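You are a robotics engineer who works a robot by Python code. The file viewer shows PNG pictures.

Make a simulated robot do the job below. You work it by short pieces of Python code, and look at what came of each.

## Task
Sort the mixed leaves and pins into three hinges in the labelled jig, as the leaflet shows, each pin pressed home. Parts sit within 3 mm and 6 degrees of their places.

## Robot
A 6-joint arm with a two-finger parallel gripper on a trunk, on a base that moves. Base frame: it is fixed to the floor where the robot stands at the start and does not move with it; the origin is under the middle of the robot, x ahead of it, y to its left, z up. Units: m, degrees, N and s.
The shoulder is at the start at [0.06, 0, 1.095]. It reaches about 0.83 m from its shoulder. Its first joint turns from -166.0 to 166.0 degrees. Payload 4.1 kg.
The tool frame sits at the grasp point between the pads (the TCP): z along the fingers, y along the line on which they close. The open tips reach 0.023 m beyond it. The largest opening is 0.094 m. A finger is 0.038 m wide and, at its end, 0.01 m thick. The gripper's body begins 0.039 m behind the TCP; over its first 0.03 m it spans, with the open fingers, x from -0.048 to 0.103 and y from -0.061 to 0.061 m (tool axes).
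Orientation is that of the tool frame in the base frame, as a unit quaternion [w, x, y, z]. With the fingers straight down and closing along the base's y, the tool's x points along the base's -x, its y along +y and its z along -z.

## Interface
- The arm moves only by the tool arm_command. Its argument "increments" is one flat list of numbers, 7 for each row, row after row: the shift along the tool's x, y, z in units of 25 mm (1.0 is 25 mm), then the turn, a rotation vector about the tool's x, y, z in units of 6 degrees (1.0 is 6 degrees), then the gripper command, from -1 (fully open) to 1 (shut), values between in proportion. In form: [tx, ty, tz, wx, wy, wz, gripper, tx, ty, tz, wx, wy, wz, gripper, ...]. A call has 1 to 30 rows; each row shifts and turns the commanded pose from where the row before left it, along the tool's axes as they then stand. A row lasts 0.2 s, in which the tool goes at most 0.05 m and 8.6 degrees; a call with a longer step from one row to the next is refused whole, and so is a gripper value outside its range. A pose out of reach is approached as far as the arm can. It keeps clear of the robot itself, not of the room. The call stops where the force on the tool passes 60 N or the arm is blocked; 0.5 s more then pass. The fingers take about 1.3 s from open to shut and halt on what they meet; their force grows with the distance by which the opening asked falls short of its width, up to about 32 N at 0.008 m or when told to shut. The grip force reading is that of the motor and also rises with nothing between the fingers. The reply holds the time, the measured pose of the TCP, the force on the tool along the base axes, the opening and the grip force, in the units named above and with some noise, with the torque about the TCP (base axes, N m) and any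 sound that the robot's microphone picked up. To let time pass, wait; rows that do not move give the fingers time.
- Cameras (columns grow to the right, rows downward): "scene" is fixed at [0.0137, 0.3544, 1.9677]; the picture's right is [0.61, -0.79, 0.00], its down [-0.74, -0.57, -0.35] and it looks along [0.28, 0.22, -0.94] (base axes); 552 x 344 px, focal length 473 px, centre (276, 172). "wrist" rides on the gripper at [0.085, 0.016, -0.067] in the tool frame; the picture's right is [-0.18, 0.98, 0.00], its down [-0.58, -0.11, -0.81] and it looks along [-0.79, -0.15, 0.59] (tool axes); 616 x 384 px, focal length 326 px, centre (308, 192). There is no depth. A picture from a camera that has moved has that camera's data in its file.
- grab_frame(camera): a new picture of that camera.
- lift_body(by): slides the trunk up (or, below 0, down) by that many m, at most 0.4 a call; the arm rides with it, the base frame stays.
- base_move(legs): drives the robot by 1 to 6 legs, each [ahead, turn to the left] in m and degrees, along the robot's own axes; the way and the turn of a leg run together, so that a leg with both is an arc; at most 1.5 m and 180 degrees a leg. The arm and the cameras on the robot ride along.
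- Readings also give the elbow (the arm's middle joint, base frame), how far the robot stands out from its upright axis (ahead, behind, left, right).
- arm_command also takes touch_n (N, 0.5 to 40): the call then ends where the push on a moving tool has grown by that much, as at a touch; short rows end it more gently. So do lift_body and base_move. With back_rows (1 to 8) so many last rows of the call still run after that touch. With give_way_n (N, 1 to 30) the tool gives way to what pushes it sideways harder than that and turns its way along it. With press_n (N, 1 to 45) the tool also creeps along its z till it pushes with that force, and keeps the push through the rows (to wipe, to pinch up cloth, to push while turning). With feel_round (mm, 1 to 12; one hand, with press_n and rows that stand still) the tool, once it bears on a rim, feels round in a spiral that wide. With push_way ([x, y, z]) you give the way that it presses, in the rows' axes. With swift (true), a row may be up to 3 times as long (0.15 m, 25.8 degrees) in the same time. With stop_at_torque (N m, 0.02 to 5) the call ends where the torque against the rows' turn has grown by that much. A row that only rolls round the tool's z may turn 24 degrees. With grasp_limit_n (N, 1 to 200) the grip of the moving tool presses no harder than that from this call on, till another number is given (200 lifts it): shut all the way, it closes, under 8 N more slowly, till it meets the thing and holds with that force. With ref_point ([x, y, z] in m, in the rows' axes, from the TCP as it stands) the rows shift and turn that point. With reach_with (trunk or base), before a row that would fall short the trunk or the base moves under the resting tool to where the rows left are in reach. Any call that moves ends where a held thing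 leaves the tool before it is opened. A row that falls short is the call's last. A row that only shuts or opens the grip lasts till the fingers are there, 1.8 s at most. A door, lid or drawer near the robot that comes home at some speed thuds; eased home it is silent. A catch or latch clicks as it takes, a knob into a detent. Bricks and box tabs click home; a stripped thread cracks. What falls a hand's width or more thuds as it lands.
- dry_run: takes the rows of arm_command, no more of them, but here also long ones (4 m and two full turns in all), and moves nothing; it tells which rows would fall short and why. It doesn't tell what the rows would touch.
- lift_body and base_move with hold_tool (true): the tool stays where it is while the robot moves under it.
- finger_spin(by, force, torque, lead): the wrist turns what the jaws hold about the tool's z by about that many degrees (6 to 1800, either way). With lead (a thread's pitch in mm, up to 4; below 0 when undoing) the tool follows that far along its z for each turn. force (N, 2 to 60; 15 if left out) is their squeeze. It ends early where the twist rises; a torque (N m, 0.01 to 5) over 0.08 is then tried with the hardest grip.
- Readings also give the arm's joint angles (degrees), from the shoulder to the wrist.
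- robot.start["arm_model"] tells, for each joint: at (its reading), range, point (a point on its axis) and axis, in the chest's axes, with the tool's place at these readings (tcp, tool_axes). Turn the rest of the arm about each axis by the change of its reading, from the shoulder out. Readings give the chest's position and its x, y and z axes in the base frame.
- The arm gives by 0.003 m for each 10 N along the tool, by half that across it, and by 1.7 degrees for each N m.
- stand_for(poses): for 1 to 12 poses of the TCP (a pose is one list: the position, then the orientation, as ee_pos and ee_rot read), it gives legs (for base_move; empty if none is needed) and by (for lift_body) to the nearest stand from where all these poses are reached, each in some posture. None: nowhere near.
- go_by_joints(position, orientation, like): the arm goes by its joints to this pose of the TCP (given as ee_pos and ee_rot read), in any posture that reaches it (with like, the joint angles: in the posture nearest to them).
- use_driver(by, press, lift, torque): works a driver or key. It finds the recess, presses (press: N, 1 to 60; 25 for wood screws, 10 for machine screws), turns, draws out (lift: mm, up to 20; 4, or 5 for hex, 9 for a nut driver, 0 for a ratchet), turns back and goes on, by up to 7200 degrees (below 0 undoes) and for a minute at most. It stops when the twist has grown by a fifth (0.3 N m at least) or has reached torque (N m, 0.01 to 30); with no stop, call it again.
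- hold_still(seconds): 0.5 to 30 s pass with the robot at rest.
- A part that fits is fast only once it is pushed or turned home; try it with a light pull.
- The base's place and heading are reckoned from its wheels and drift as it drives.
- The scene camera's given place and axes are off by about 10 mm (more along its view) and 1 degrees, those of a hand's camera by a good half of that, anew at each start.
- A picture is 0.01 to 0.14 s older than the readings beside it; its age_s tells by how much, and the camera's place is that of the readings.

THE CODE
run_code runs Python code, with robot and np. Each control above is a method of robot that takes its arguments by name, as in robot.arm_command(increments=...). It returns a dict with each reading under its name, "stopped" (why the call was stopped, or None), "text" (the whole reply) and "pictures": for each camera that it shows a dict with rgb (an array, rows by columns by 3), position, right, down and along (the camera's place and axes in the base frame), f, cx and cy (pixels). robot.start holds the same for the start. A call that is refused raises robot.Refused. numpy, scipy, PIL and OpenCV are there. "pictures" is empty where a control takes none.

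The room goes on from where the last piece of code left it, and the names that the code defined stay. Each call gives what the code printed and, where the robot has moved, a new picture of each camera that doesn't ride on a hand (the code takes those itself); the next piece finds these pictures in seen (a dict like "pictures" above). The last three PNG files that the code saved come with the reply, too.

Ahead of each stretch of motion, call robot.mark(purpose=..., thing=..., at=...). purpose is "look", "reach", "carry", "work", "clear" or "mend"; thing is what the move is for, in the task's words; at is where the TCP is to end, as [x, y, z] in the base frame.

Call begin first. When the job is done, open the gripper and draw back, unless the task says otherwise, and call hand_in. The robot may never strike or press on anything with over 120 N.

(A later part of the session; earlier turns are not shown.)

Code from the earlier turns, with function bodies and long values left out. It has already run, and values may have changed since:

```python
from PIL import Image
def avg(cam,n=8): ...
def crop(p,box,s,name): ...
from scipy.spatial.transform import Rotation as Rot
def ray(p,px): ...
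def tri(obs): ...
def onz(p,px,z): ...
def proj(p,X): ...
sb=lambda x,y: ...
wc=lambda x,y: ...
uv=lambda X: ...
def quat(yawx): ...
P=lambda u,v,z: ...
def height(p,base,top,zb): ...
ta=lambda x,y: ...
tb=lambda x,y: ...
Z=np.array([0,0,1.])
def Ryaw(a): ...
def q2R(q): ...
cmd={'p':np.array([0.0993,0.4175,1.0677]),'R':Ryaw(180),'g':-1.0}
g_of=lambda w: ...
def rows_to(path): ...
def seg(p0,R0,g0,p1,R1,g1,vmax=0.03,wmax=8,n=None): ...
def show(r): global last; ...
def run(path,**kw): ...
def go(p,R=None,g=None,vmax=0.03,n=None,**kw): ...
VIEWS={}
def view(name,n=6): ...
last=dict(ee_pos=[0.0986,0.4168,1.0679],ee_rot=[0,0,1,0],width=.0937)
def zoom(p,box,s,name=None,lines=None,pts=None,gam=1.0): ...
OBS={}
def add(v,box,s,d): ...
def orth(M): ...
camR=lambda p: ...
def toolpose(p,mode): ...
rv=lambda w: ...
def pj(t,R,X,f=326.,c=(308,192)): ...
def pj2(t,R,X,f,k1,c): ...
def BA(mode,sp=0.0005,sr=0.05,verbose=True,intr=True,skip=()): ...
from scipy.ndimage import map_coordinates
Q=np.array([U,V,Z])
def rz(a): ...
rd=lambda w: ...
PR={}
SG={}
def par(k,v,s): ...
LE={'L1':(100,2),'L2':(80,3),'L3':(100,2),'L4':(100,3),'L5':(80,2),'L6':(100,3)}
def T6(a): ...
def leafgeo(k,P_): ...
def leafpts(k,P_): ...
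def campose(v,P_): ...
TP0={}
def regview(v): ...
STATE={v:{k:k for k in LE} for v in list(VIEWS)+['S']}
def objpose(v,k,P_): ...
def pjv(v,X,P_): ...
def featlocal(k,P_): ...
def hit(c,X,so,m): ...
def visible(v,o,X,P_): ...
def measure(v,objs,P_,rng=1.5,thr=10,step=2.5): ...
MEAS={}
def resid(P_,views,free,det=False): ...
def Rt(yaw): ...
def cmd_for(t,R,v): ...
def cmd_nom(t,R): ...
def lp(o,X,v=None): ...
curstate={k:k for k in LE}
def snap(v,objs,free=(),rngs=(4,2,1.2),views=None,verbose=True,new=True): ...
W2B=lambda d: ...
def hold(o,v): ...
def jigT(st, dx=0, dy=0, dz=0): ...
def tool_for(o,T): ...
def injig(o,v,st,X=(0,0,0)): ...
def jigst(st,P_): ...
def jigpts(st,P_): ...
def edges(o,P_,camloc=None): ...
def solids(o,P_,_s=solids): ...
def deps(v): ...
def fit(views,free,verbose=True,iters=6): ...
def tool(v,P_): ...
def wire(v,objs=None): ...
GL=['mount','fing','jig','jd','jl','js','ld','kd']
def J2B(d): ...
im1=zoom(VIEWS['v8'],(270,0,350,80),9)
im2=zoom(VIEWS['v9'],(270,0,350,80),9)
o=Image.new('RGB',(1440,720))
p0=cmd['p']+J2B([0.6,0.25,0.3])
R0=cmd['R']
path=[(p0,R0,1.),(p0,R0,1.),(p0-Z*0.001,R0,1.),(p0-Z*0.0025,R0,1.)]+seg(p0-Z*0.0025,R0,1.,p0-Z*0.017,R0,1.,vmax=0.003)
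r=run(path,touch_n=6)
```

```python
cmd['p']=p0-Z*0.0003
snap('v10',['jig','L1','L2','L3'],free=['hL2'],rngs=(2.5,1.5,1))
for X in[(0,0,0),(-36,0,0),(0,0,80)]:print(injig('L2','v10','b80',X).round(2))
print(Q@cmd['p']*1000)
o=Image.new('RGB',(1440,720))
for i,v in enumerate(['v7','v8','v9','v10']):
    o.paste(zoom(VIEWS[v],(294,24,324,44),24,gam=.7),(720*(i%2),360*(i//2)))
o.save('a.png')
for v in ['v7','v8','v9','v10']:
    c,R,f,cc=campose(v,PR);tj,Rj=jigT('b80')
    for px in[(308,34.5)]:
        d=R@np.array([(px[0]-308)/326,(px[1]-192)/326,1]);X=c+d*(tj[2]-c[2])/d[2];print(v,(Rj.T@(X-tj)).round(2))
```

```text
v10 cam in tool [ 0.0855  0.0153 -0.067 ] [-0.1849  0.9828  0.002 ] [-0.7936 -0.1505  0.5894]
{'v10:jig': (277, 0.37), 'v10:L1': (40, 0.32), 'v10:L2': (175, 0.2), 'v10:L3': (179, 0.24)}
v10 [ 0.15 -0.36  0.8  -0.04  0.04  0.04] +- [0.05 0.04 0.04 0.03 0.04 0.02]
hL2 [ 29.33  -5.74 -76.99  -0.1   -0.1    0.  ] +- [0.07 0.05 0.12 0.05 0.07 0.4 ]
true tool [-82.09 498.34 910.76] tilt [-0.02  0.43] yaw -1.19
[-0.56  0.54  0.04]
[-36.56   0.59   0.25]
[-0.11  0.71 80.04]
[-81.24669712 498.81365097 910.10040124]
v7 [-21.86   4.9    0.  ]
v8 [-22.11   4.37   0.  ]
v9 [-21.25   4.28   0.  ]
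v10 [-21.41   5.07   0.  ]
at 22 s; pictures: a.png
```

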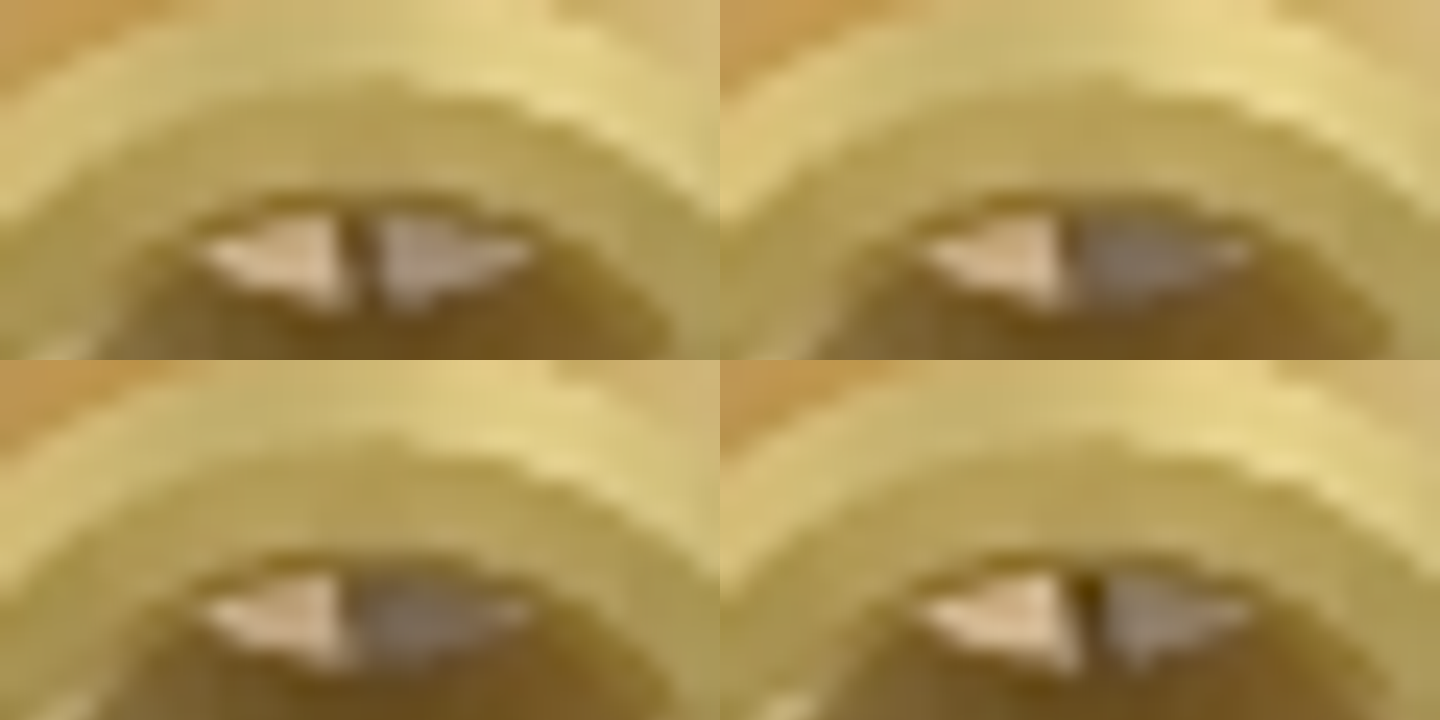

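```python
robot.mark(purpose='work',thing='three-knuckle 80 brass leaf into its slot',at=list(cmd['p']-Z*0.015))
r=robot.arm_command(increments=[0,0,0,0,0,0,1]*2,press_n=10,feel_round=2)
show(r);print(r['text'])
cmd['p']=np.array(r['ee_pos'])
snap('v11',['jig','L1','L2','L3'],free=['hL2'],rngs=(4,2.5,1.5,1))
for X in[(0,0,0),(-36,0,0),(0,0,80)]:print(injig('L2','v11','b80',X).round(2))
zoom(VIEWS['v11'],(0,0,430,270),3.6,'a.png',lines=wire('v11'))
```

```text
t 26.8 stop stopped in row 2: it sank and bears again, or is held from two sides; the commanded pose is now the measured one uvz [-0.0821  0.4961  0.8958] err mm [ -0.8  -2.7 -14.3] rot err [ 0.47 -0.52  0.07] F [ 1.2 -0.2  0. ] T [-0.    0.06  0.03] w 0.0022 gf 32.0 []
time: 26.8
ee_pos: [0.3428, 0.3679, 0.8958]
ee_rot: [-0.002, 0.893, -0.451, 0.005]
force: [0.6, -1.1, 0.0]
mean force: [-0.68, 0.48, 5.25]
torque: [0.05, 0.04, 0.03]
width: 0.0022
grasp_force: 32.0
joint angles: [-14.4, 25.8, 0.0, 128.2, -1.3, 25.6, -69.0]
elbow: [0.242, 0.2167, 1.3609]
joints allow a turn about the tool's z of: [240.0, -100.0]
the tool went since the first touch: [-0.0007, -0.0004, -0.0145]
trunk travel left (down, up): [-0.525, 0.065]
robot x, y, heading: [0.102, 0.0384, 42.1]
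stands out: [0.45, 0.263, 0.293, 0.268]
chest position: [0.1041, 0.039, 1.0938]
chest axes: [[0.7447, 0.6674, 0.0001], [-0.6674, 0.7447, -0.0001], [-0.0002, 0.0, 1.0]]
stopped in row 2: it sank and bears again, or is held from two sides; the commanded pose is now the measured one
v11 cam in tool [ 0.0841  0.0138 -0.0658] [-0.1851  0.9827 -0.0007] [-0.7924 -0.1489  0.5915]
{'v11:jig': (314, 0.4), 'v11:L1': (26, 0.38), 'v11:L2': (184, 0.2), 'v11:L3': (114, 0.15)}
v11 [-0.05  0.55  0.79  0.03  0.02  0.06] +- [0.04 0.04 0.04 0.03 0.04 0.02]
hL2 [ 29.34  -5.75 -77.01  -0.12  -0.14   0.  ] +- [0.07 0.06 0.12 0.05 0.07 0.4 ]
true tool [-82.41 497.44 896.06] tilt [ 0.42 -0.32] yaw -1.29
[  0.14   0.19 -14.34]
[-35.86   0.31 -14.62]
[-0.5  -0.24 65.66]
at 27 s; pictures: scene, a.png
```

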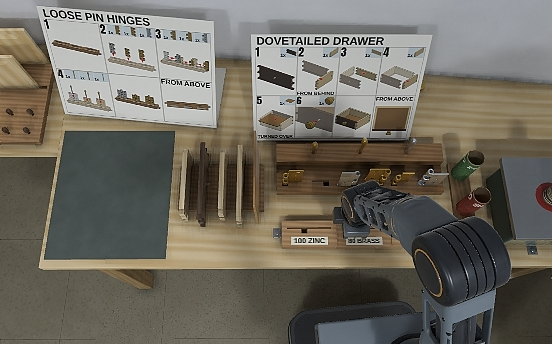

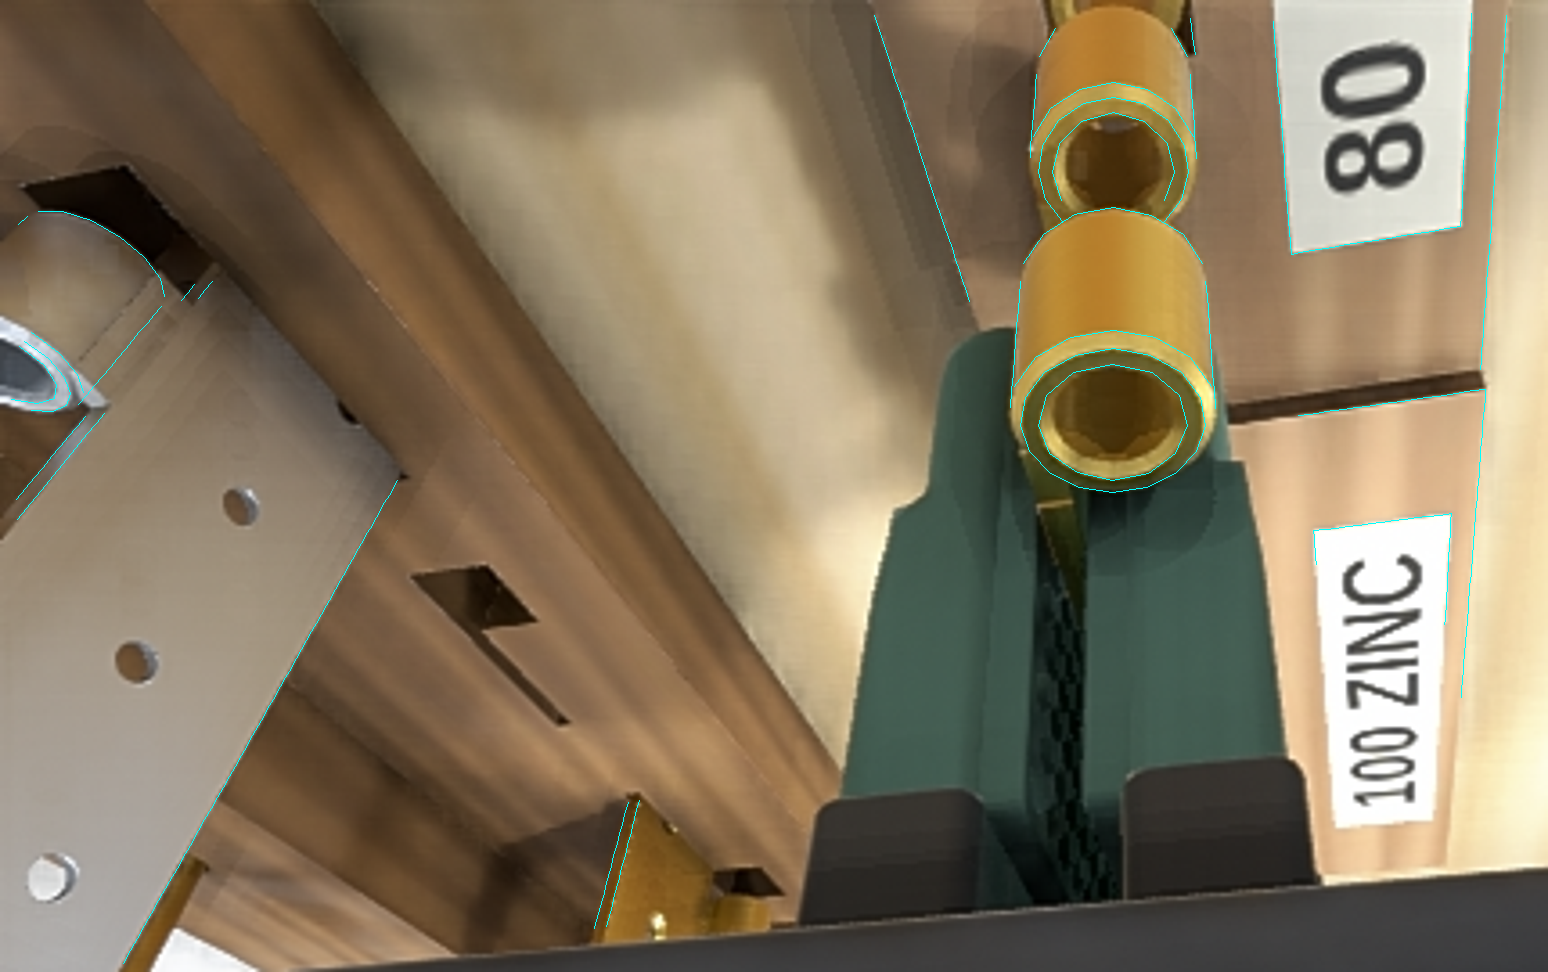

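```python
def resync(v):
    t,R=tool(v,PR);cmd['p']=Q.T@t/1000;cmd['R']=orth(Q.T@R);VIEWS[v]['cmd_p']=cmd['p'].copy();VIEWS[v]['cmd_R']=cmd['R'].copy()
    old=t;TP0.pop(v);PR[v][:3]+=old-tool(v,PR)[0]
def placed(o,st,depth):
    t,R=jigT(st,dz=-depth);par(o+'j',list(t)+[0,0,PR['jig'][5]],[.4,.4,.3,1.2,.4,.7]);curstate[o]=o+'j'
from scipy.interpolate import PchipInterpolator
def flow(pts,R1=None,g=None,vmax=0.03,wmax=8,rspan=(0,1),gspan=(0,1)):
    # smooth path through pts (uvz mm) from the commanded pose
    Pp=np.array([cmd['p']]+[W2B(x) for x in pts]);s=np.r_[0,np.cumsum(np.linalg.norm(np.diff(Pp,axis=0),axis=1))]
    R0=cmd['R'];R1=R0 if R1 is None else R1;g0=cmd['g'];g=g0 if g is None else g
    w=R1 if np.ndim(R1)==1 else Rot.from_matrix(R1@R0.T).as_rotvec()
    n=int(np.ceil(max(s[-1]/vmax,np.degrees(np.linalg.norm(w))/wmax/(rspan[1]-rspan[0]))))+1
    tt=np.cumsum(np.r_[0.5,np.ones(n-2),0.5]) if n>2 else np.arange(1.,n+1);tt=tt/tt[-1]
    f=PchipInterpolator(s/s[-1],Pp);fr=lambda t,sp:np.clip((t-sp[0])/(sp[1]-sp[0]),0,1)
    return [(f(t),rv(w*fr(t,rspan))@R0,g0+(g-g0)*fr(t,gspan)) for t in tt]
def here(): return Q@cmd['p']*1000
resync('v11');placed('L2','b80',14.7)
robot.mark(purpose='clear',thing='three-knuckle 80 brass leaf',at=list(cmd['p']+Z*0.035))
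r=run([(cmd['p'],cmd['R'],g_of(0.024))])
g=lp('L4',[-30,5.9,7]);h=here()
robot.mark(purpose='reach',thing='three-knuckle 100 brass leaf',at=list(W2B([g[0],g[1],915.5])))
r=run(flow([h+[0,0,32],[-62,535,955],[g[0],g[1],960]],Q.T@Rt(-1.1),g_of(0.03),rspan=(.2,1)))
snap('v12',['jig','L1','L2','L3','L4'],free=['L4','L2j'],rngs=(4,2.5,1.5,1))
zoom(VIEWS['v12'],(0,0,616,300),2.5,'a.png',lines=wire('v12'))
```

```text
t 27.8 stop None uvz [-0.0822  0.4961  0.8957] err mm [ 0.2 -1.3 -0.4] rot err [ 0.03 -0.09  0.17] F [-0.2  0.1  0. ] T [-0.02 -0.01 -0.04] w 0.0242 gf 0.0 []
t 30.0 stop None uvz [-0.0151  0.6203  0.9607] err mm [ 0.1 -1.6  0.7] rot err [-0.   -0.26 -0.12] F [-0.1 -0.3  0.2] T [ 0.03  0.04 -0.01] w 0.0293 gf 0.1 []
v12 cam in tool [ 0.084   0.0149 -0.0658] [-0.1816  0.9834 -0.0004] [-0.7942 -0.1464  0.5898]
{'v12:jig': (330, 0.26), 'v12:L1': (24, 0.36), 'v12:L2': (161, 0.44), 'v12:L3': (152, 0.44), 'v12:L4': (108, 0.5)}
v12 [ 0.7  -0.52 -0.08 -0.04 -0.01 -0.  ] +- [0.11 0.06 0.12 0.03 0.02 0.02]
L4 [ 15.99 615.17 819.97  -0.06   0.51  -0.71] +- [0.78 0.26 0.45 0.14 0.37 0.1 ]
L2j [-52.97 491.68 818.42   0.02  -0.16  -0.83] +- [0.18 0.15 0.2  0.13 0.13 0.12]
true tool [-14.86 620.62 959.92] tilt [-0.07 -0.08] yaw -1.14
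at 30 s; pictures: scene, a.png
```

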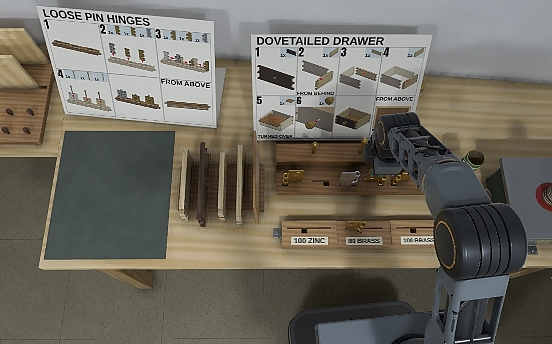

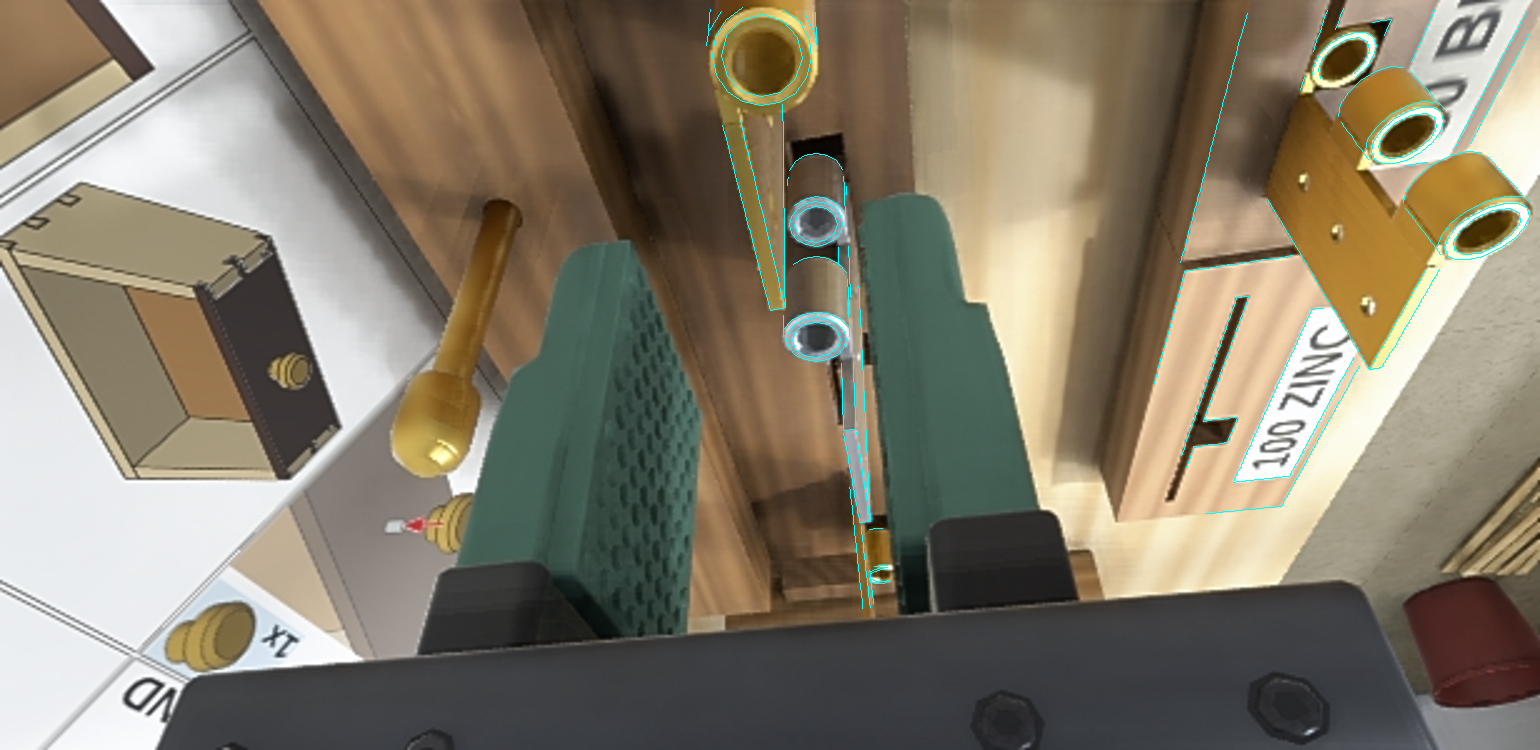

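```python
for o in LE: SG[o][0][2]=818.3;SG[o][1][2]=.2;SG[o][1][4]=.12
snap('v12',['jig','L1','L2','L3','L4'],free=['L4'],rngs=(2.5,1.5,1),new=False,views=['v12','v1','S'])
g=lp('L4',[-30,5.9,7]);g[2]=915.3;print(g)
p,R=cmd_for(g,Rt(-1.1),'v12')
r=run(flow([Q@p*1000],R,g_of(0.02),vmax=0.02))
snap('v13',['jig','L1','L2','L3','L4'],free=['L4'],rngs=(4,2.5,1.5,1),views=['v12','v13','v1','S'])
print(lp('L4',[-30,5.9,7]))
zoom(VIEWS['v13'],(0,0,616,300),2.5,'a.png',lines=wire('v13'))
```

```text
{'v12:jig': (330, 0.27), 'v12:L1': (26, 0.29), 'v12:L2': (184, 0.47), 'v12:L3': (152, 0.47), 'v12:L4': (110, 0.66), 'v1:pt': (74, 0.64), 'v1:jig': (475, 0.27), 'v1:L1': (21, 0.13), 'v1:L2': (42, 0.51), 'v1:L3': (43, 0.53), 'v1:L4': (27, 0.9), 'v1:L5': (9, 0.22), 'v1:L6': (1, 0.12), 'S:pt': (68, 0.43)}
v12 [ 0.63 -0.49 -0.07 -0.04 -0.03  0.01] +- [0.06 0.05 0.07 0.02 0.02 0.02]
L4 [ 15.42 615.14 818.07  -0.26   0.25  -0.78] +- [0.2  0.2  0.17 0.12 0.11 0.1 ]
true tool [-14.94 620.65 959.92] tilt [-0.08 -0.1 ] yaw -1.13
[-14.47123206 621.47492825 915.3       ]
t 31.6 stop None uvz [-0.0154  0.6222  0.9151] err mm [-0.7 -0.6 -0.3] rot err [-0.23  0.21 -0.05] F [-0.5 -0.3  0.5] T [ 0.01 -0.02  0.01] w 0.0242 gf 0.1 []
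v13 cam in tool [ 0.0848  0.0161 -0.0663] [-0.1839  0.983   0.0012] [-0.7924 -0.149   0.5915]
{'v12:jig': (330, 0.27), 'v12:L1': (26, 0.29), 'v12:L2': (184, 0.47), 'v12:L3': (152, 0.47), 'v12:L4': (110, 0.72), 'v13:jig': (333, 0.27), 'v13:L2': (125, 0.41), 'v13:L3': (32, 0.47), 'v13:L4': (172, 0.54), 'v1:pt': (74, 0.64), 'v1:jig': (475, 0.27), 'v1:L1': (21, 0.13), 'v1:L2': (42, 0.51), 'v1:L3': (43, 0.53), 'v1:L4': (27, 1.12), 'v1:L5': (9, 0.22), 'v1:L6': (1, 0.12), 'S:pt': (68, 0.43)}
v13 [ 0.65 -0.48  0.1  -0.07 -0.04  0.05] +- [0.06 0.03 0.06 0.02 0.02 0.01]
L4 [ 15.65 614.84 818.02  -0.41   0.12  -0.83] +- [0.1  0.08 0.11 0.05 0.06 0.05]
true tool [-14.65 621.89 914.92] tilt [-0.18  0.32] yaw -1.12
[-14.24704112 621.2212733  825.03088651]
at 32 s; pictures: scene, a.png
```

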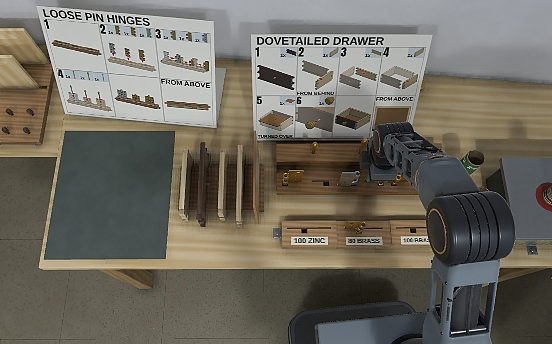

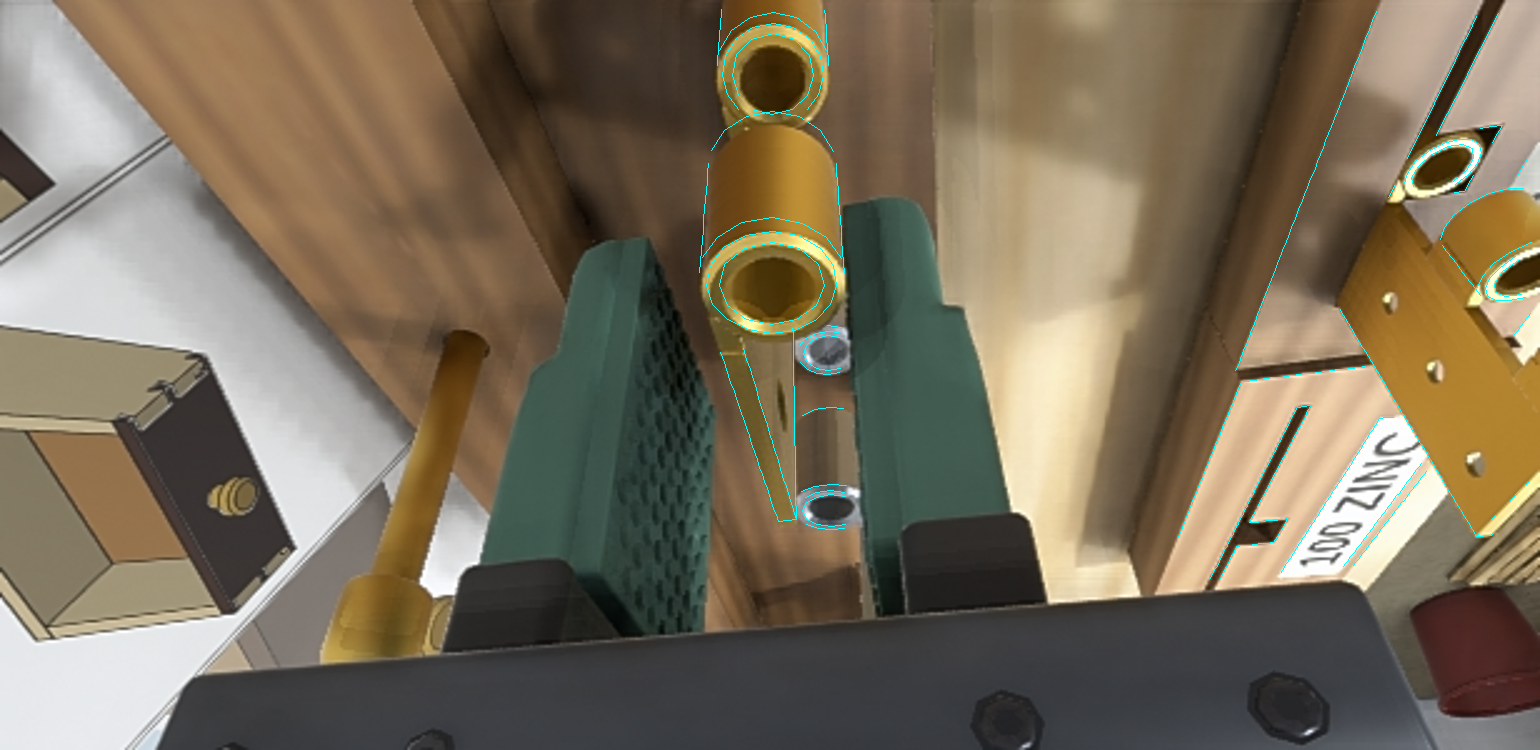

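```python
add('v13',(0,0),2.5,dict(L4_k3=(773,288),L4_k2=(773,78),L4_top_out=(787,520)))
add('v12',(0,0),2.5,dict(L4_k3=(762,60),L4_top_out=(777,309)))
for v in('v12','v13'):MEAS[v].pop('L4')
fit(['v12','v13','S'],['L4'])
for rg in(1.5,1):
    for v in('v12','v13'):MEAS[v]=measure(v,['jig','L1','L2','L3','L4'],PR,rng=rg)
    fit(['v12','v13','v1','S'],['L4','L2j','v12','v13'],rg==1)
print(lp('L4',[-30,5.9,7]),tool('v13',PR)[0])
zoom(VIEWS['v13'],(250,0,380,220),5,'a.png',lines=wire('v13'))
```

```text
{'v12:pt': (4, 0.41), 'v12:jig': (330, 0.27), 'v12:L1': (26, 0.29), 'v12:L2': (184, 0.47), 'v12:L3': (152, 0.47), 'v13:pt': (6, 0.33), 'v13:jig': (333, 0.27), 'v13:L2': (125, 0.41), 'v13:L3': (32, 0.47), 'S:pt': (68, 0.43)}
L4 [ 15.55 614.96 818.11  -0.32   0.01  -0.95] +- [0.2  0.33 0.17 0.21 0.1  0.18]
{'v12:pt': (4, 1.46), 'v12:jig': (330, 0.26), 'v12:L1': (27, 0.31), 'v12:L2': (189, 0.51), 'v12:L3': (156, 0.51), 'v12:L4': (109, 0.63), 'v13:pt': (6, 0.8), 'v13:jig': (331, 0.26), 'v13:L2': (131, 0.33), 'v13:L3': (32, 0.47), 'v13:L4': (173, 0.57), 'v1:pt': (74, 0.66), 'v1:jig': (475, 0.27), 'v1:L1': (21, 0.13), 'v1:L2': (42, 0.51), 'v1:L3': (43, 0.53), 'v1:L4': (27, 1.13), 'v1:L5': (9, 0.22), 'v1:L6': (1, 0.12), 'S:pt': (68, 0.43)}
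L4 [ 15.6  614.79 818.01  -0.39   0.13  -0.87] +- [0.11 0.08 0.11 0.05 0.06 0.05]
L2j [-53.09 491.64 818.49  -0.08  -0.06  -0.9 ] +- [0.12 0.09 0.11 0.07 0.07 0.09]
v12 [ 0.58 -0.52 -0.21 -0.06 -0.01 -0.01] +- [0.09 0.05 0.09 0.03 0.02 0.02]
v13 [ 0.61 -0.52  0.04 -0.07 -0.02  0.03] +- [0.09 0.04 0.08 0.02 0.02 0.02]
[-14.29104613 621.19003231 825.03710949] [-14.68548297 621.84583383 914.86868314]
at 32 s; pictures: a.png
```

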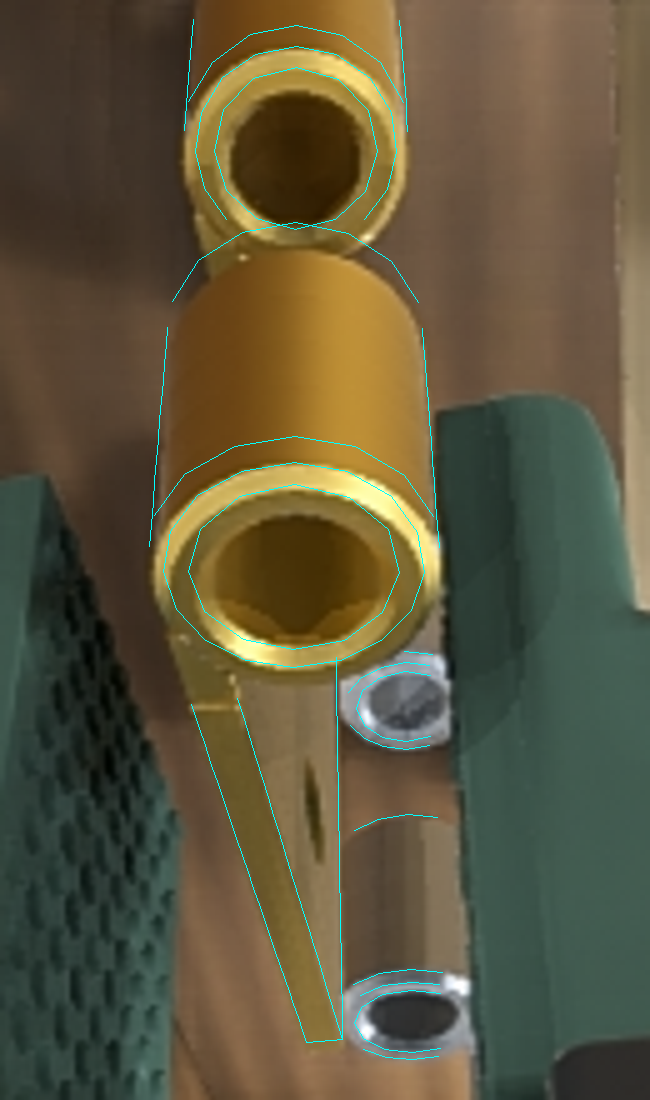

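```python
from scipy.ndimage import gaussian_filter
def score(v,o,lock=None):
    p=VIEWS[v]
    if 'G' not in p:
        a=p['rgb'].astype(float);p['G']=[np.gradient(a[...,c]) for c in range(3)]
    c=campose(v,PR)[0];t,R=objpose(v,o,PR);E=edges(o,PR,(c-t)@R);Xa=E[:,0]@R.T+t;Xb=E[:,1]@R.T+t
    if lock is None:
        L=np.linalg.norm(pjv(v,Xa,PR)-pjv(v,Xb,PR),axis=1).clip(0,400);n=np.maximum(1,(L/2).astype(int));ei=np.repeat(np.arange(len(E)),n);fr=np.concatenate([(np.arange(k)+.5)/k for k in n])
        ok=visible(v,o,Xa[ei]+(Xb-Xa)[ei]*fr[:,None],PR);return ei[ok],fr[ok]
    ei,fr=lock;X=Xa[ei]+(Xb-Xa)[ei]*fr[:,None];px=pjv(v,X,PR);tg=pjv(v,X+(Xb-Xa)[ei]*1e-3,PR)-px;tg/=np.linalg.norm(tg,axis=1,keepdims=True)
    co=[px[:,1]-.5,px[:,0]-.5]
    g=np.sqrt(sum((map_coordinates(gy,co,order=1)*tg[:,0]-map_coordinates(gx,co,order=1)*tg[:,1])**2 for gy,gx in p['G'])/3)
    return np.mean(np.tanh(g/12))
def grid(v,o,key,axes,rng=2.0,st=.2,top=4):
    lock=score(v,o);x0=PR[key].copy();res=[];import itertools
    for d in itertools.product(*[np.arange(-rng,rng+1e-6,st)]*len(axes)):
        PR[key]=x0.copy();PR[key][list(axes)]+=d;res.append((score(v,o,lock),d))
    res.sort(reverse=True);PR[key]=x0;PR[key][list(axes)]+=res[0][1]
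    print('grid',[(round(s,3),np.round(d,1).tolist()) for s,d in res[:top]])
grid('v13','L4','L4',(0,2),2.0,.2,10)
for v in('v12','v13'):OBS.pop(v)
for rg in(1.2,1):
    for v in('v12','v13'):MEAS[v]=measure(v,['jig','L1','L2','L3','L4'],PR,rng=rg)
    fit(['v12','v13','v1','S'],['L4','L2j','v12','v13'],rg==1)
print(lp('L4',[-30,5.9,7]),tool('v13',PR)[0])
zoom(VIEWS['v13'],(250,0,380,220),5,'a.png',lines=wire('v13'))
zoom(VIEWS['v12'],(250,0,380,220),5,'b.png',lines=wire('v12'))
```

```text
grid [(np.float64(0.761), [-1.0, 0.8]), (np.float64(0.761), [-1.2, 0.4]), (np.float64(0.758), [-1.0, 0.6]), (np.float64(0.756), [-1.2, 0.6]), (np.float64(0.753), [-0.8, 1.0]), (np.float64(0.751), [-1.2, 0.2]), (np.float64(0.751), [-0.8, 0.8]), (np.float64(0.749), [-1.4, 0.2]), (np.float64(0.748), [-1.0, 0.4]), (np.float64(0.744), [-1.4, -0.0])]
{'v12:jig': (330, 0.26), 'v12:L1': (28, 0.31), 'v12:L2': (190, 0.53), 'v12:L3': (156, 0.49), 'v12:L4': (130, 0.31), 'v13:jig': (332, 0.26), 'v13:L2': (132, 0.35), 'v13:L3': (26, 0.38), 'v13:L4': (236, 0.26), 'v1:pt': (74, 0.64), 'v1:jig': (475, 0.27), 'v1:L1': (21, 0.13), 'v1:L2': (42, 0.51), 'v1:L3': (43, 0.53), 'v1:L4': (27, 0.77), 'v1:L5': (9, 0.22), 'v1:L6': (1, 0.12), 'S:pt': (68, 0.43)}
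L4 [ 14.71 615.28 818.33  -0.12  -0.01  -0.82] +- [0.1  0.07 0.1  0.04 0.05 0.04]
L2j [-53.09 491.64 818.48  -0.07  -0.04  -0.91] +- [0.12 0.09 0.11 0.07 0.07 0.09]
v12 [ 0.62 -0.54 -0.21 -0.05 -0.   -0.01] +- [0.09 0.05 0.09 0.02 0.02 0.02]
v13 [ 0.7  -0.57  0.04 -0.06  0.01  0.01] +- [0.08 0.04 0.08 0.02 0.02 0.02]
[-15.20289847 621.62620707 825.31452113] [-14.59767598 621.79619371 914.8685946 ]
at 32 s; pictures: a.png, b.png
```

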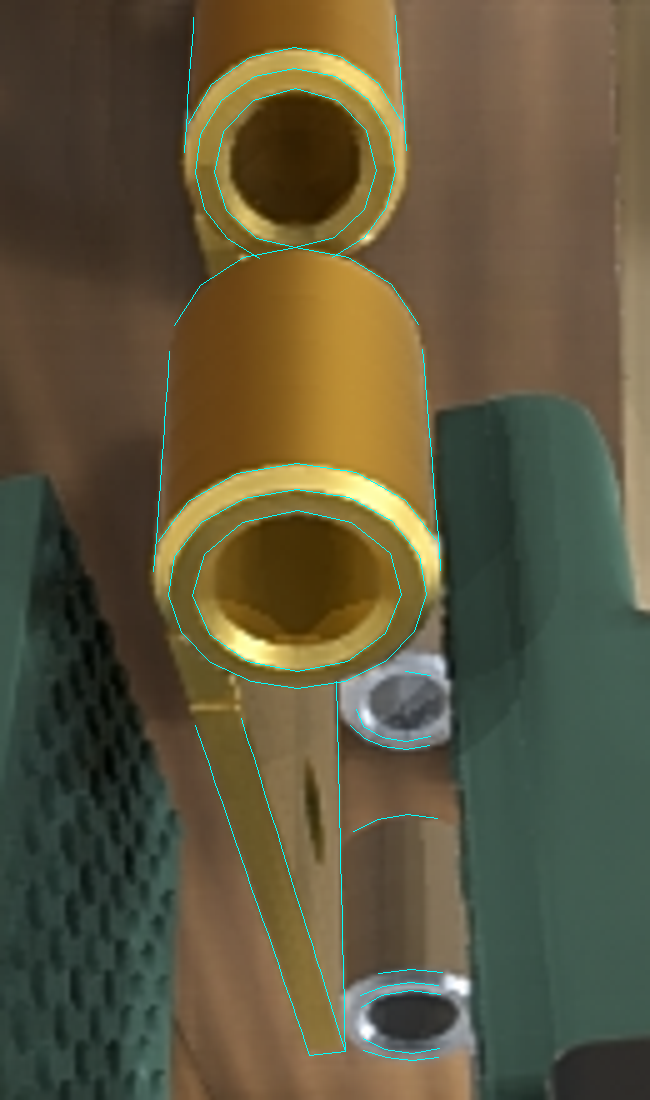

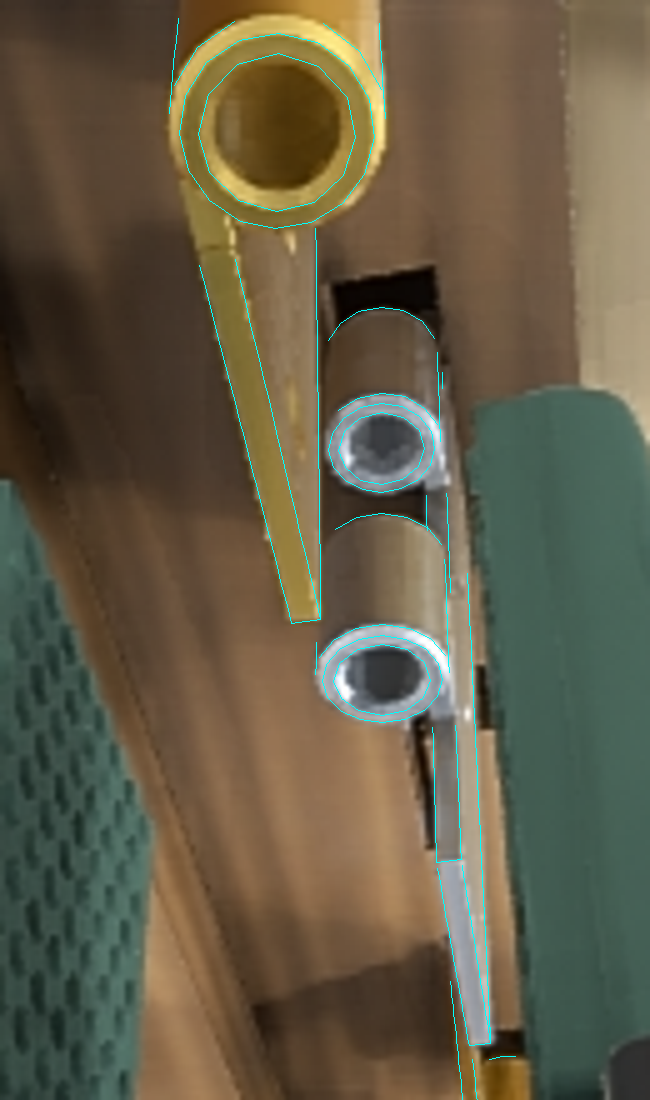

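```python
def report(o,v,st):
    H,n,t,R,W,gi,s,kn=leafgeo(o,PR)
    for nm,X in[('bottom knuckle',(0,0,0)),('bottom outer',(s*W,0,0)),('top knuckle',(0,0,H))]:print(nm,(injig(o,v,st,X)-X).round(2))
r=run([(cmd['p'],cmd['R'],1.0)])
hold('L4','v13')
t,R=tool_for('L4',jigT('b100',dz=4));print(t)
p,Rc=cmd_for(t,R,'v13')
robot.mark(purpose='carry',thing='three-knuckle 100 brass leaf',at=list(p-Z*0.023))
h=here();e=Q@p*1000
r=run(flow([h+[0,0,20],h+[2,-8,31],e+[-4,12,9],e],Rc,rspan=(.3,1),vmax=0.024))
snap('v14',['jig','L2','L3','L5'],rngs=(3,2,1))
grid('v14','L4','hL4',(0,1),1.5,.25)
snap('v14',['jig','L2','L3','L4'],free=['hL4'],rngs=(1.2,1),new=False)
report('L4','v14','b100')
zoom(VIEWS['v14'],(0,0,616,300),2.5,'a.png',lines=wire('v14'))
```

```text
t 32.1 stop None uvz [-0.0154  0.6222  0.915 ] err mm [-0.6 -0.5 -0.4] rot err [-0.23  0.21 -0.05] F [-0.6 -0.   0.1] T [-0.03 -0.02 -0.03] w 0.0024 gf 32.1 []
in hand from rack [ 30.04  -5.63 -96.36] [ 0.05 -0.38] 0.34
[ 52.60474031 495.30779446 938.07845764]
t 34.4 stop None uvz [0.0533 0.4957 0.9398] err mm [ 0.9 -0.6  1.2] rot err [-0.25 -0.11 -0.11] F [-0.1 -0.3 -1.7] T [-0.01 -0.    0.01] w 0.0023 gf 32.1 []
v14 cam in tool [ 0.0842  0.0147 -0.0667] [-0.1842  0.9828  0.0025] [-0.7915 -0.1498  0.5925]
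{'v14:jig': (220, 0.79), 'v14:L3': (10, 0.66), 'v14:L5': (195, 0.63)}
v14 [ 0.48  0.26 -0.6  -0.28  0.13 -0.04] +- [0.07 0.07 0.04 0.03 0.04 0.02]
true tool [ 53.27 496.63 938.52] tilt [-0.18  0.09] yaw -1.23
grid [(np.float64(0.812), [-0.2, 0.2]), (np.float64(0.808), [-0.2, 0.5]), (np.float64(0.764), [0.0, 0.2]), (np.float64(0.733), [-0.5, 0.5])]
{'v14:jig': (218, 0.55), 'v14:L3': (13, 0.64), 'v14:L4': (183, 0.24)}
v14 [ 0.08 -0.17 -0.25 -0.01 -0.    0.11] +- [0.11 0.08 0.11 0.04 0.05 0.03]
hL4 [ 29.98  -5.68 -96.16  -0.05  -0.38  -0.  ] +- [0.08 0.06 0.12 0.04 0.07 0.4 ]
true tool [ 52.87 496.2  938.87] tilt [ 0.09 -0.04] yaw -1.08
bottom knuckle [0.89 1.29 5.2 ]
bottom outer [0.89 1.27 4.89]
top knuckle [0.15 1.22 5.2 ]
at 34 s; pictures: scene, a.png
```

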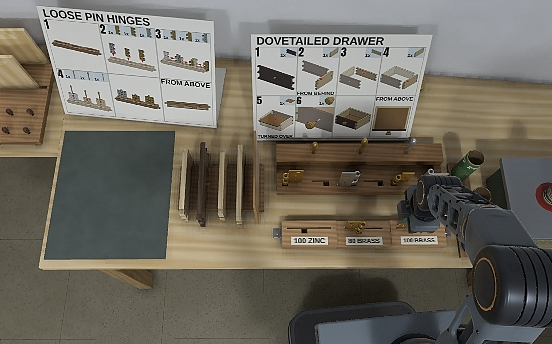

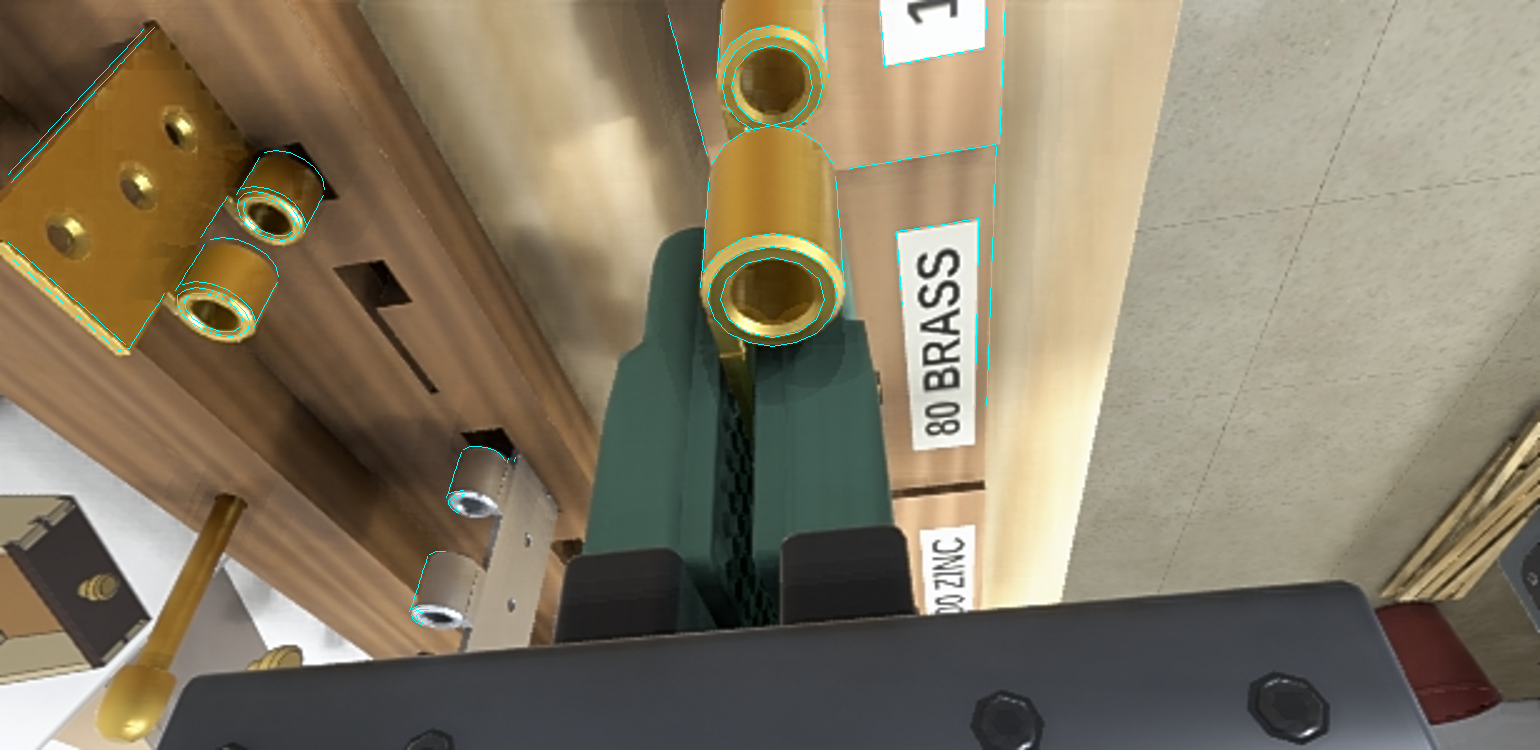

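```python
def visible(v,o,X,P_):
    c=campose(v,P_)[0];ok=np.ones(len(X),bool)
    for k in ['jig']+list(STATE[v]):
        t,R=objpose(v,k,P_)
        for so in solids(k,P_): ok&=~hit((c-t)@R,(X-t)@R,so,-0.12 if k==o else 0.7)
    ok&=~hit(c,X,('b',np.array([-255,590,790.]),np.array([170,720,832.])),.7)
    px=pjv(v,X,P_);Wd,Hd=(552,344) if v=='S' else (616,384)
    ok&=(px[:,0]>3)&(px[:,0]<Wd-3)&(px[:,1]>3)&(px[:,1]<Hd-3)&((X-c)@campose(v,P_)[1][:,2]>10)
    if v!='S':
        t,R=tool(v,P_);w=VIEWS[v]['r']['width']*500
        for s in(-1,1):
            for th,z1,xx in((11.3,24,20),(14.3,3,20),(16,-20,22)):
                ok&=~hit((c-t)@R,(X-t)@R,('b',np.array([-xx+2,min(s*w,s*(w+th)),-60]),np.array([xx,max(s*w,s*(w+th)),z1])),.3)
        ok&=px[:,1]<276-px[:,0]*0.083
    return ok
def globalfit(vs,rngs=(1.2,1.0),extra=(),verbose=True):
    keys=[]
    for v in vs: keys+=list(STATE[v].values())
    for i,rg in enumerate(rngs):
        for v in vs: MEAS[v]=measure(v,['jig']+list(STATE[v]),PR,rng=rg)
        fit(vs+['S'],GL+list(extra)+keys+vs+['S'],False)
    if verbose:
        for k in dict.fromkeys(['mount','jig','jl','js']+list(extra)+keys):print(k,PR[k].round(2))
        print({v:PR[v].round(2).tolist() for v in vs[-3:]})
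add('v14',(0,0),2.5,dict(b80_lab_bl=(914,449),b80_lab_fl=(974,444),z_blk_fr=(985,490),z_lab_br=(920,530),z_lab_fr=(975,526),L5_k1=(272,216),L5_k2=(218,315),L5_top_in=(124,352),L3_k1=(474,503),L3_k2=(439,616)))
fit(['v14','S','v1'],['v14','L5'],False)
GV=['v1','v2','v3','v4','v5','v7','v8','v11','v12','v13','v14']
globalfit(GV,(1.5,1.0))
report('L4','v14','b100');report('L2','v11','b80')
zoom(VIEWS['v14'],(0,0,430,270),3.6,'a.png',lines=wire('v14'))
```

```text
mount [-1.63 -0.19  1.04 -0.07 -0.21  0.04]
jig [-52.69 497.4  833.58   0.08  -0.01  -1.1 ]
jl [ 11.95  45.01 -21.69 -41.92 -55.53  19.12 -45.58]
js [-0.02 -0.01 -0.02  0.01  0.28  0.2   0.42  0.  ]
L1 [-231.27  620.02  818.29    1.69   -0.06   -0.85]
L2 [-125.36  617.88  818.54   -0.14   -0.07   -0.8 ]
L3 [-55.36 616.56 818.23  -1.81  -0.04 178.79]
L4 [ 14.58 615.31 818.42  -0.06  -0.02  -0.79]
L5 [ 48.69 613.05 817.95   0.34  -0.12  -0.73]
L6 [118.51 613.01 818.38  -0.14   0.   179.35]
hL2 [ 29.3   -5.73 -77.08  -0.03  -0.12   0.  ]
L2j [-53.05 491.68 818.51  -0.03  -0.08  -0.97]
hL4 [ 29.97  -5.72 -96.18  -0.02  -0.38   0.  ]
{'v12': [0.47, -0.58, -0.09, -0.03, -0.02, -0.01], 'v13': [0.56, -0.57, 0.17, -0.03, -0.01, 0.02], 'v14': [0.69, -0.03, 0.12, -0.03, 0.07, 0.03]}
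bottom knuckle [1.06 1.25 5.42]
bottom outer [1.06 1.29 5.17]
top knuckle [0.46 1.18 5.42]
bottom knuckle [ -0.01   0.27 -14.5 ]
bottom outer [ -0.     0.37 -14.8 ]
top knuckle [ -0.67  -0.29 -14.5 ]
at 34 s; pictures: a.png
```

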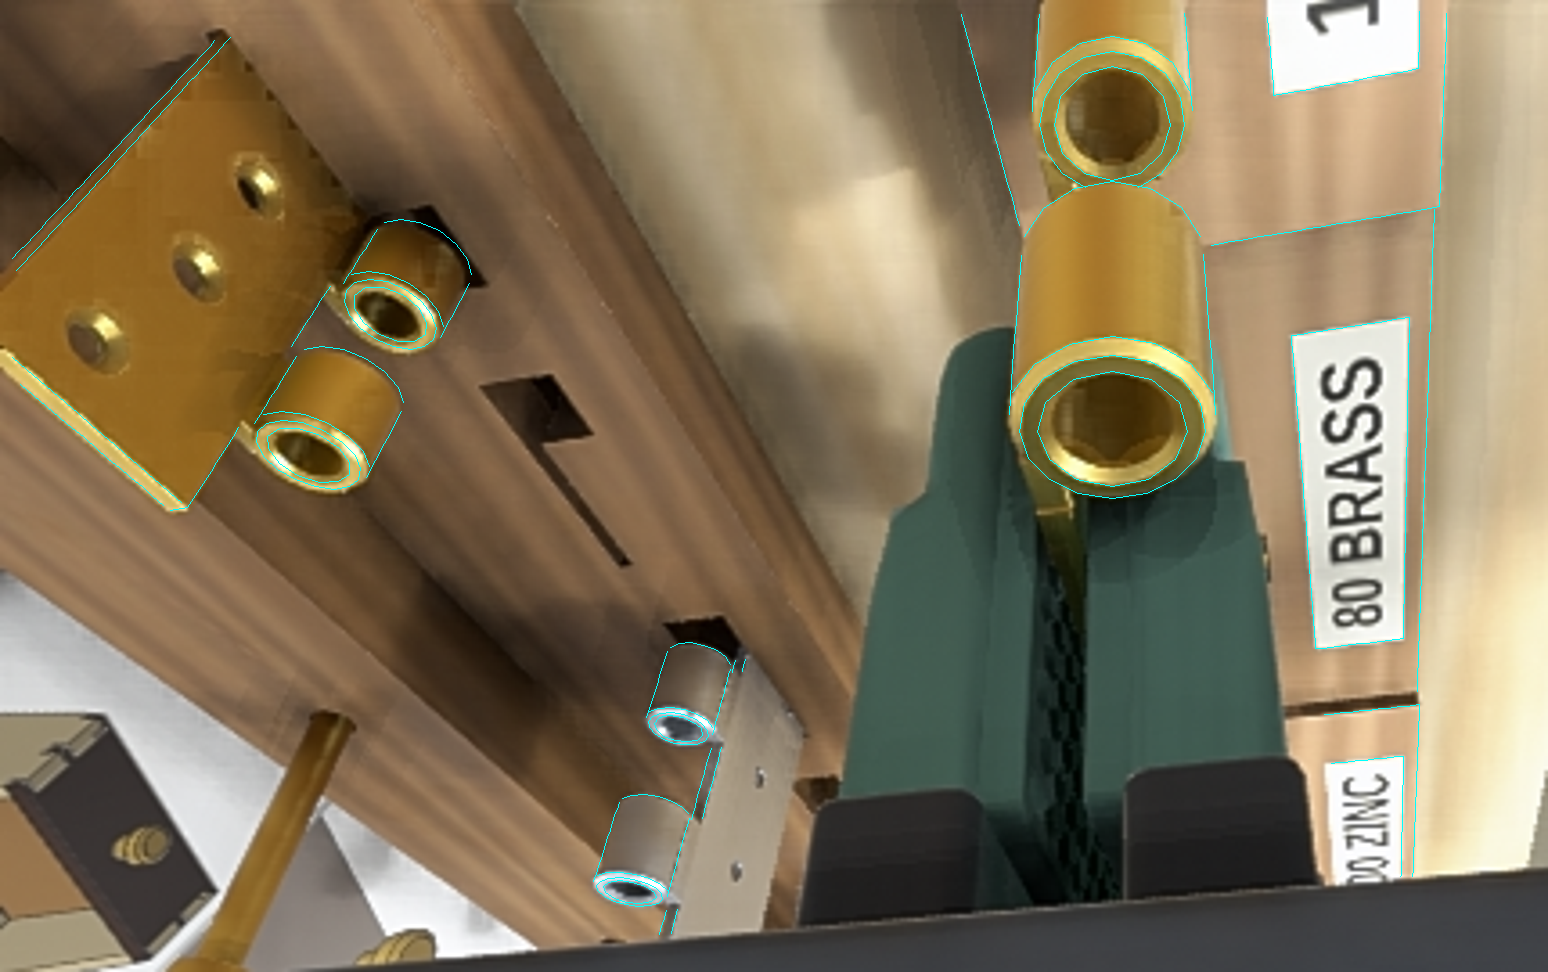

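```python
def insert(off,depth,press=10):
    # off: present offset of the leaf's bottom from its aim at the station's top (mm, jig axes)
    R0=cmd['R'];p1=cmd['p']+J2B([-off[0],-off[1],0]);top=p1-Z*off[2]/1000
    path=[(p1-Z*(off[2]-2.5)/2000,R0,1.),(top+Z*0.002,R0,1.),(top+Z*0.0005,R0,1.),(top-Z*0.001,R0,1.)]+seg(top-Z*0.001,R0,1.,top-Z*(depth+2.5)/1000,R0,1.,vmax=0.004)
    z0=last['ee_pos'][2]-off[2]/1000
    r=run(path,touch_n=6);sunk=(z0-r['ee_pos'][2])*1000;print('sunk',round(sunk,1))
    cmd['p']=top-Z*sunk/1000
    if sunk<depth-3:
        r=robot.arm_command(increments=[0,0,0,0,0,0,1]*2,press_n=press,feel_round=2);show(r)
        print(r.get('the tool went since the first touch'),r.get('mean force'));cmd['p']=np.array(r['ee_pos']);cmd['R']=q2R(r['ee_rot'])
        print('sunk',round((z0-r['ee_pos'][2])*1000,1));return True
    return False
felt=insert([1.0,1.15,5.3],18.8)
snap('v15',['jig','L2','L3','L4','L5'],free=['hL4'],rngs=(3,2,1))
report('L4','v15','b100')
zoom(VIEWS['v15'],(0,0,616,300),2.5,'a.png',lines=wire('v15'))
```

```text
t 37.1 stop stopped in row 10: the force on the tool changed by as much as was asked; the commanded pose now lies on the row's line, as far along as the tool got uvz [0.0516 0.4954 0.9144] err mm [0.2 0.3 2.4] rot err [-0.14 -0.06 -0.11] F [-0.  -0.7  0.5] T [-0.03 -0.02 -0.01] w 0.0023 gf 32.6 []
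sunk 20.1
v15 cam in tool [ 0.0846  0.0169 -0.0678] [-0.1833  0.9831  0.0019] [-0.7922 -0.1489  0.5918]
{'v15:jig': (376, 0.51), 'v15:L3': (46, 0.54), 'v15:L4': (176, 0.24), 'v15:L5': (120, 0.47)}
v15 [ 0.36  0.63  0.7  -0.09  0.06 -0.02] +- [0.04 0.04 0.04 0.03 0.02 0.01]
hL4 [ 29.95  -5.94 -96.15  -0.17  -0.35  -0.  ] +- [0.08 0.07 0.11 0.04 0.07 0.4 ]
true tool [ 51.75 495.64 914.81] tilt [0.09 0.13] yaw -1.15
bottom knuckle [ -0.84   0.33 -19.03]
bottom outer [ -0.83   0.38 -19.19]
top knuckle [ -1.23   0.47 -19.03]
at 37 s; pictures: scene, a.png
```

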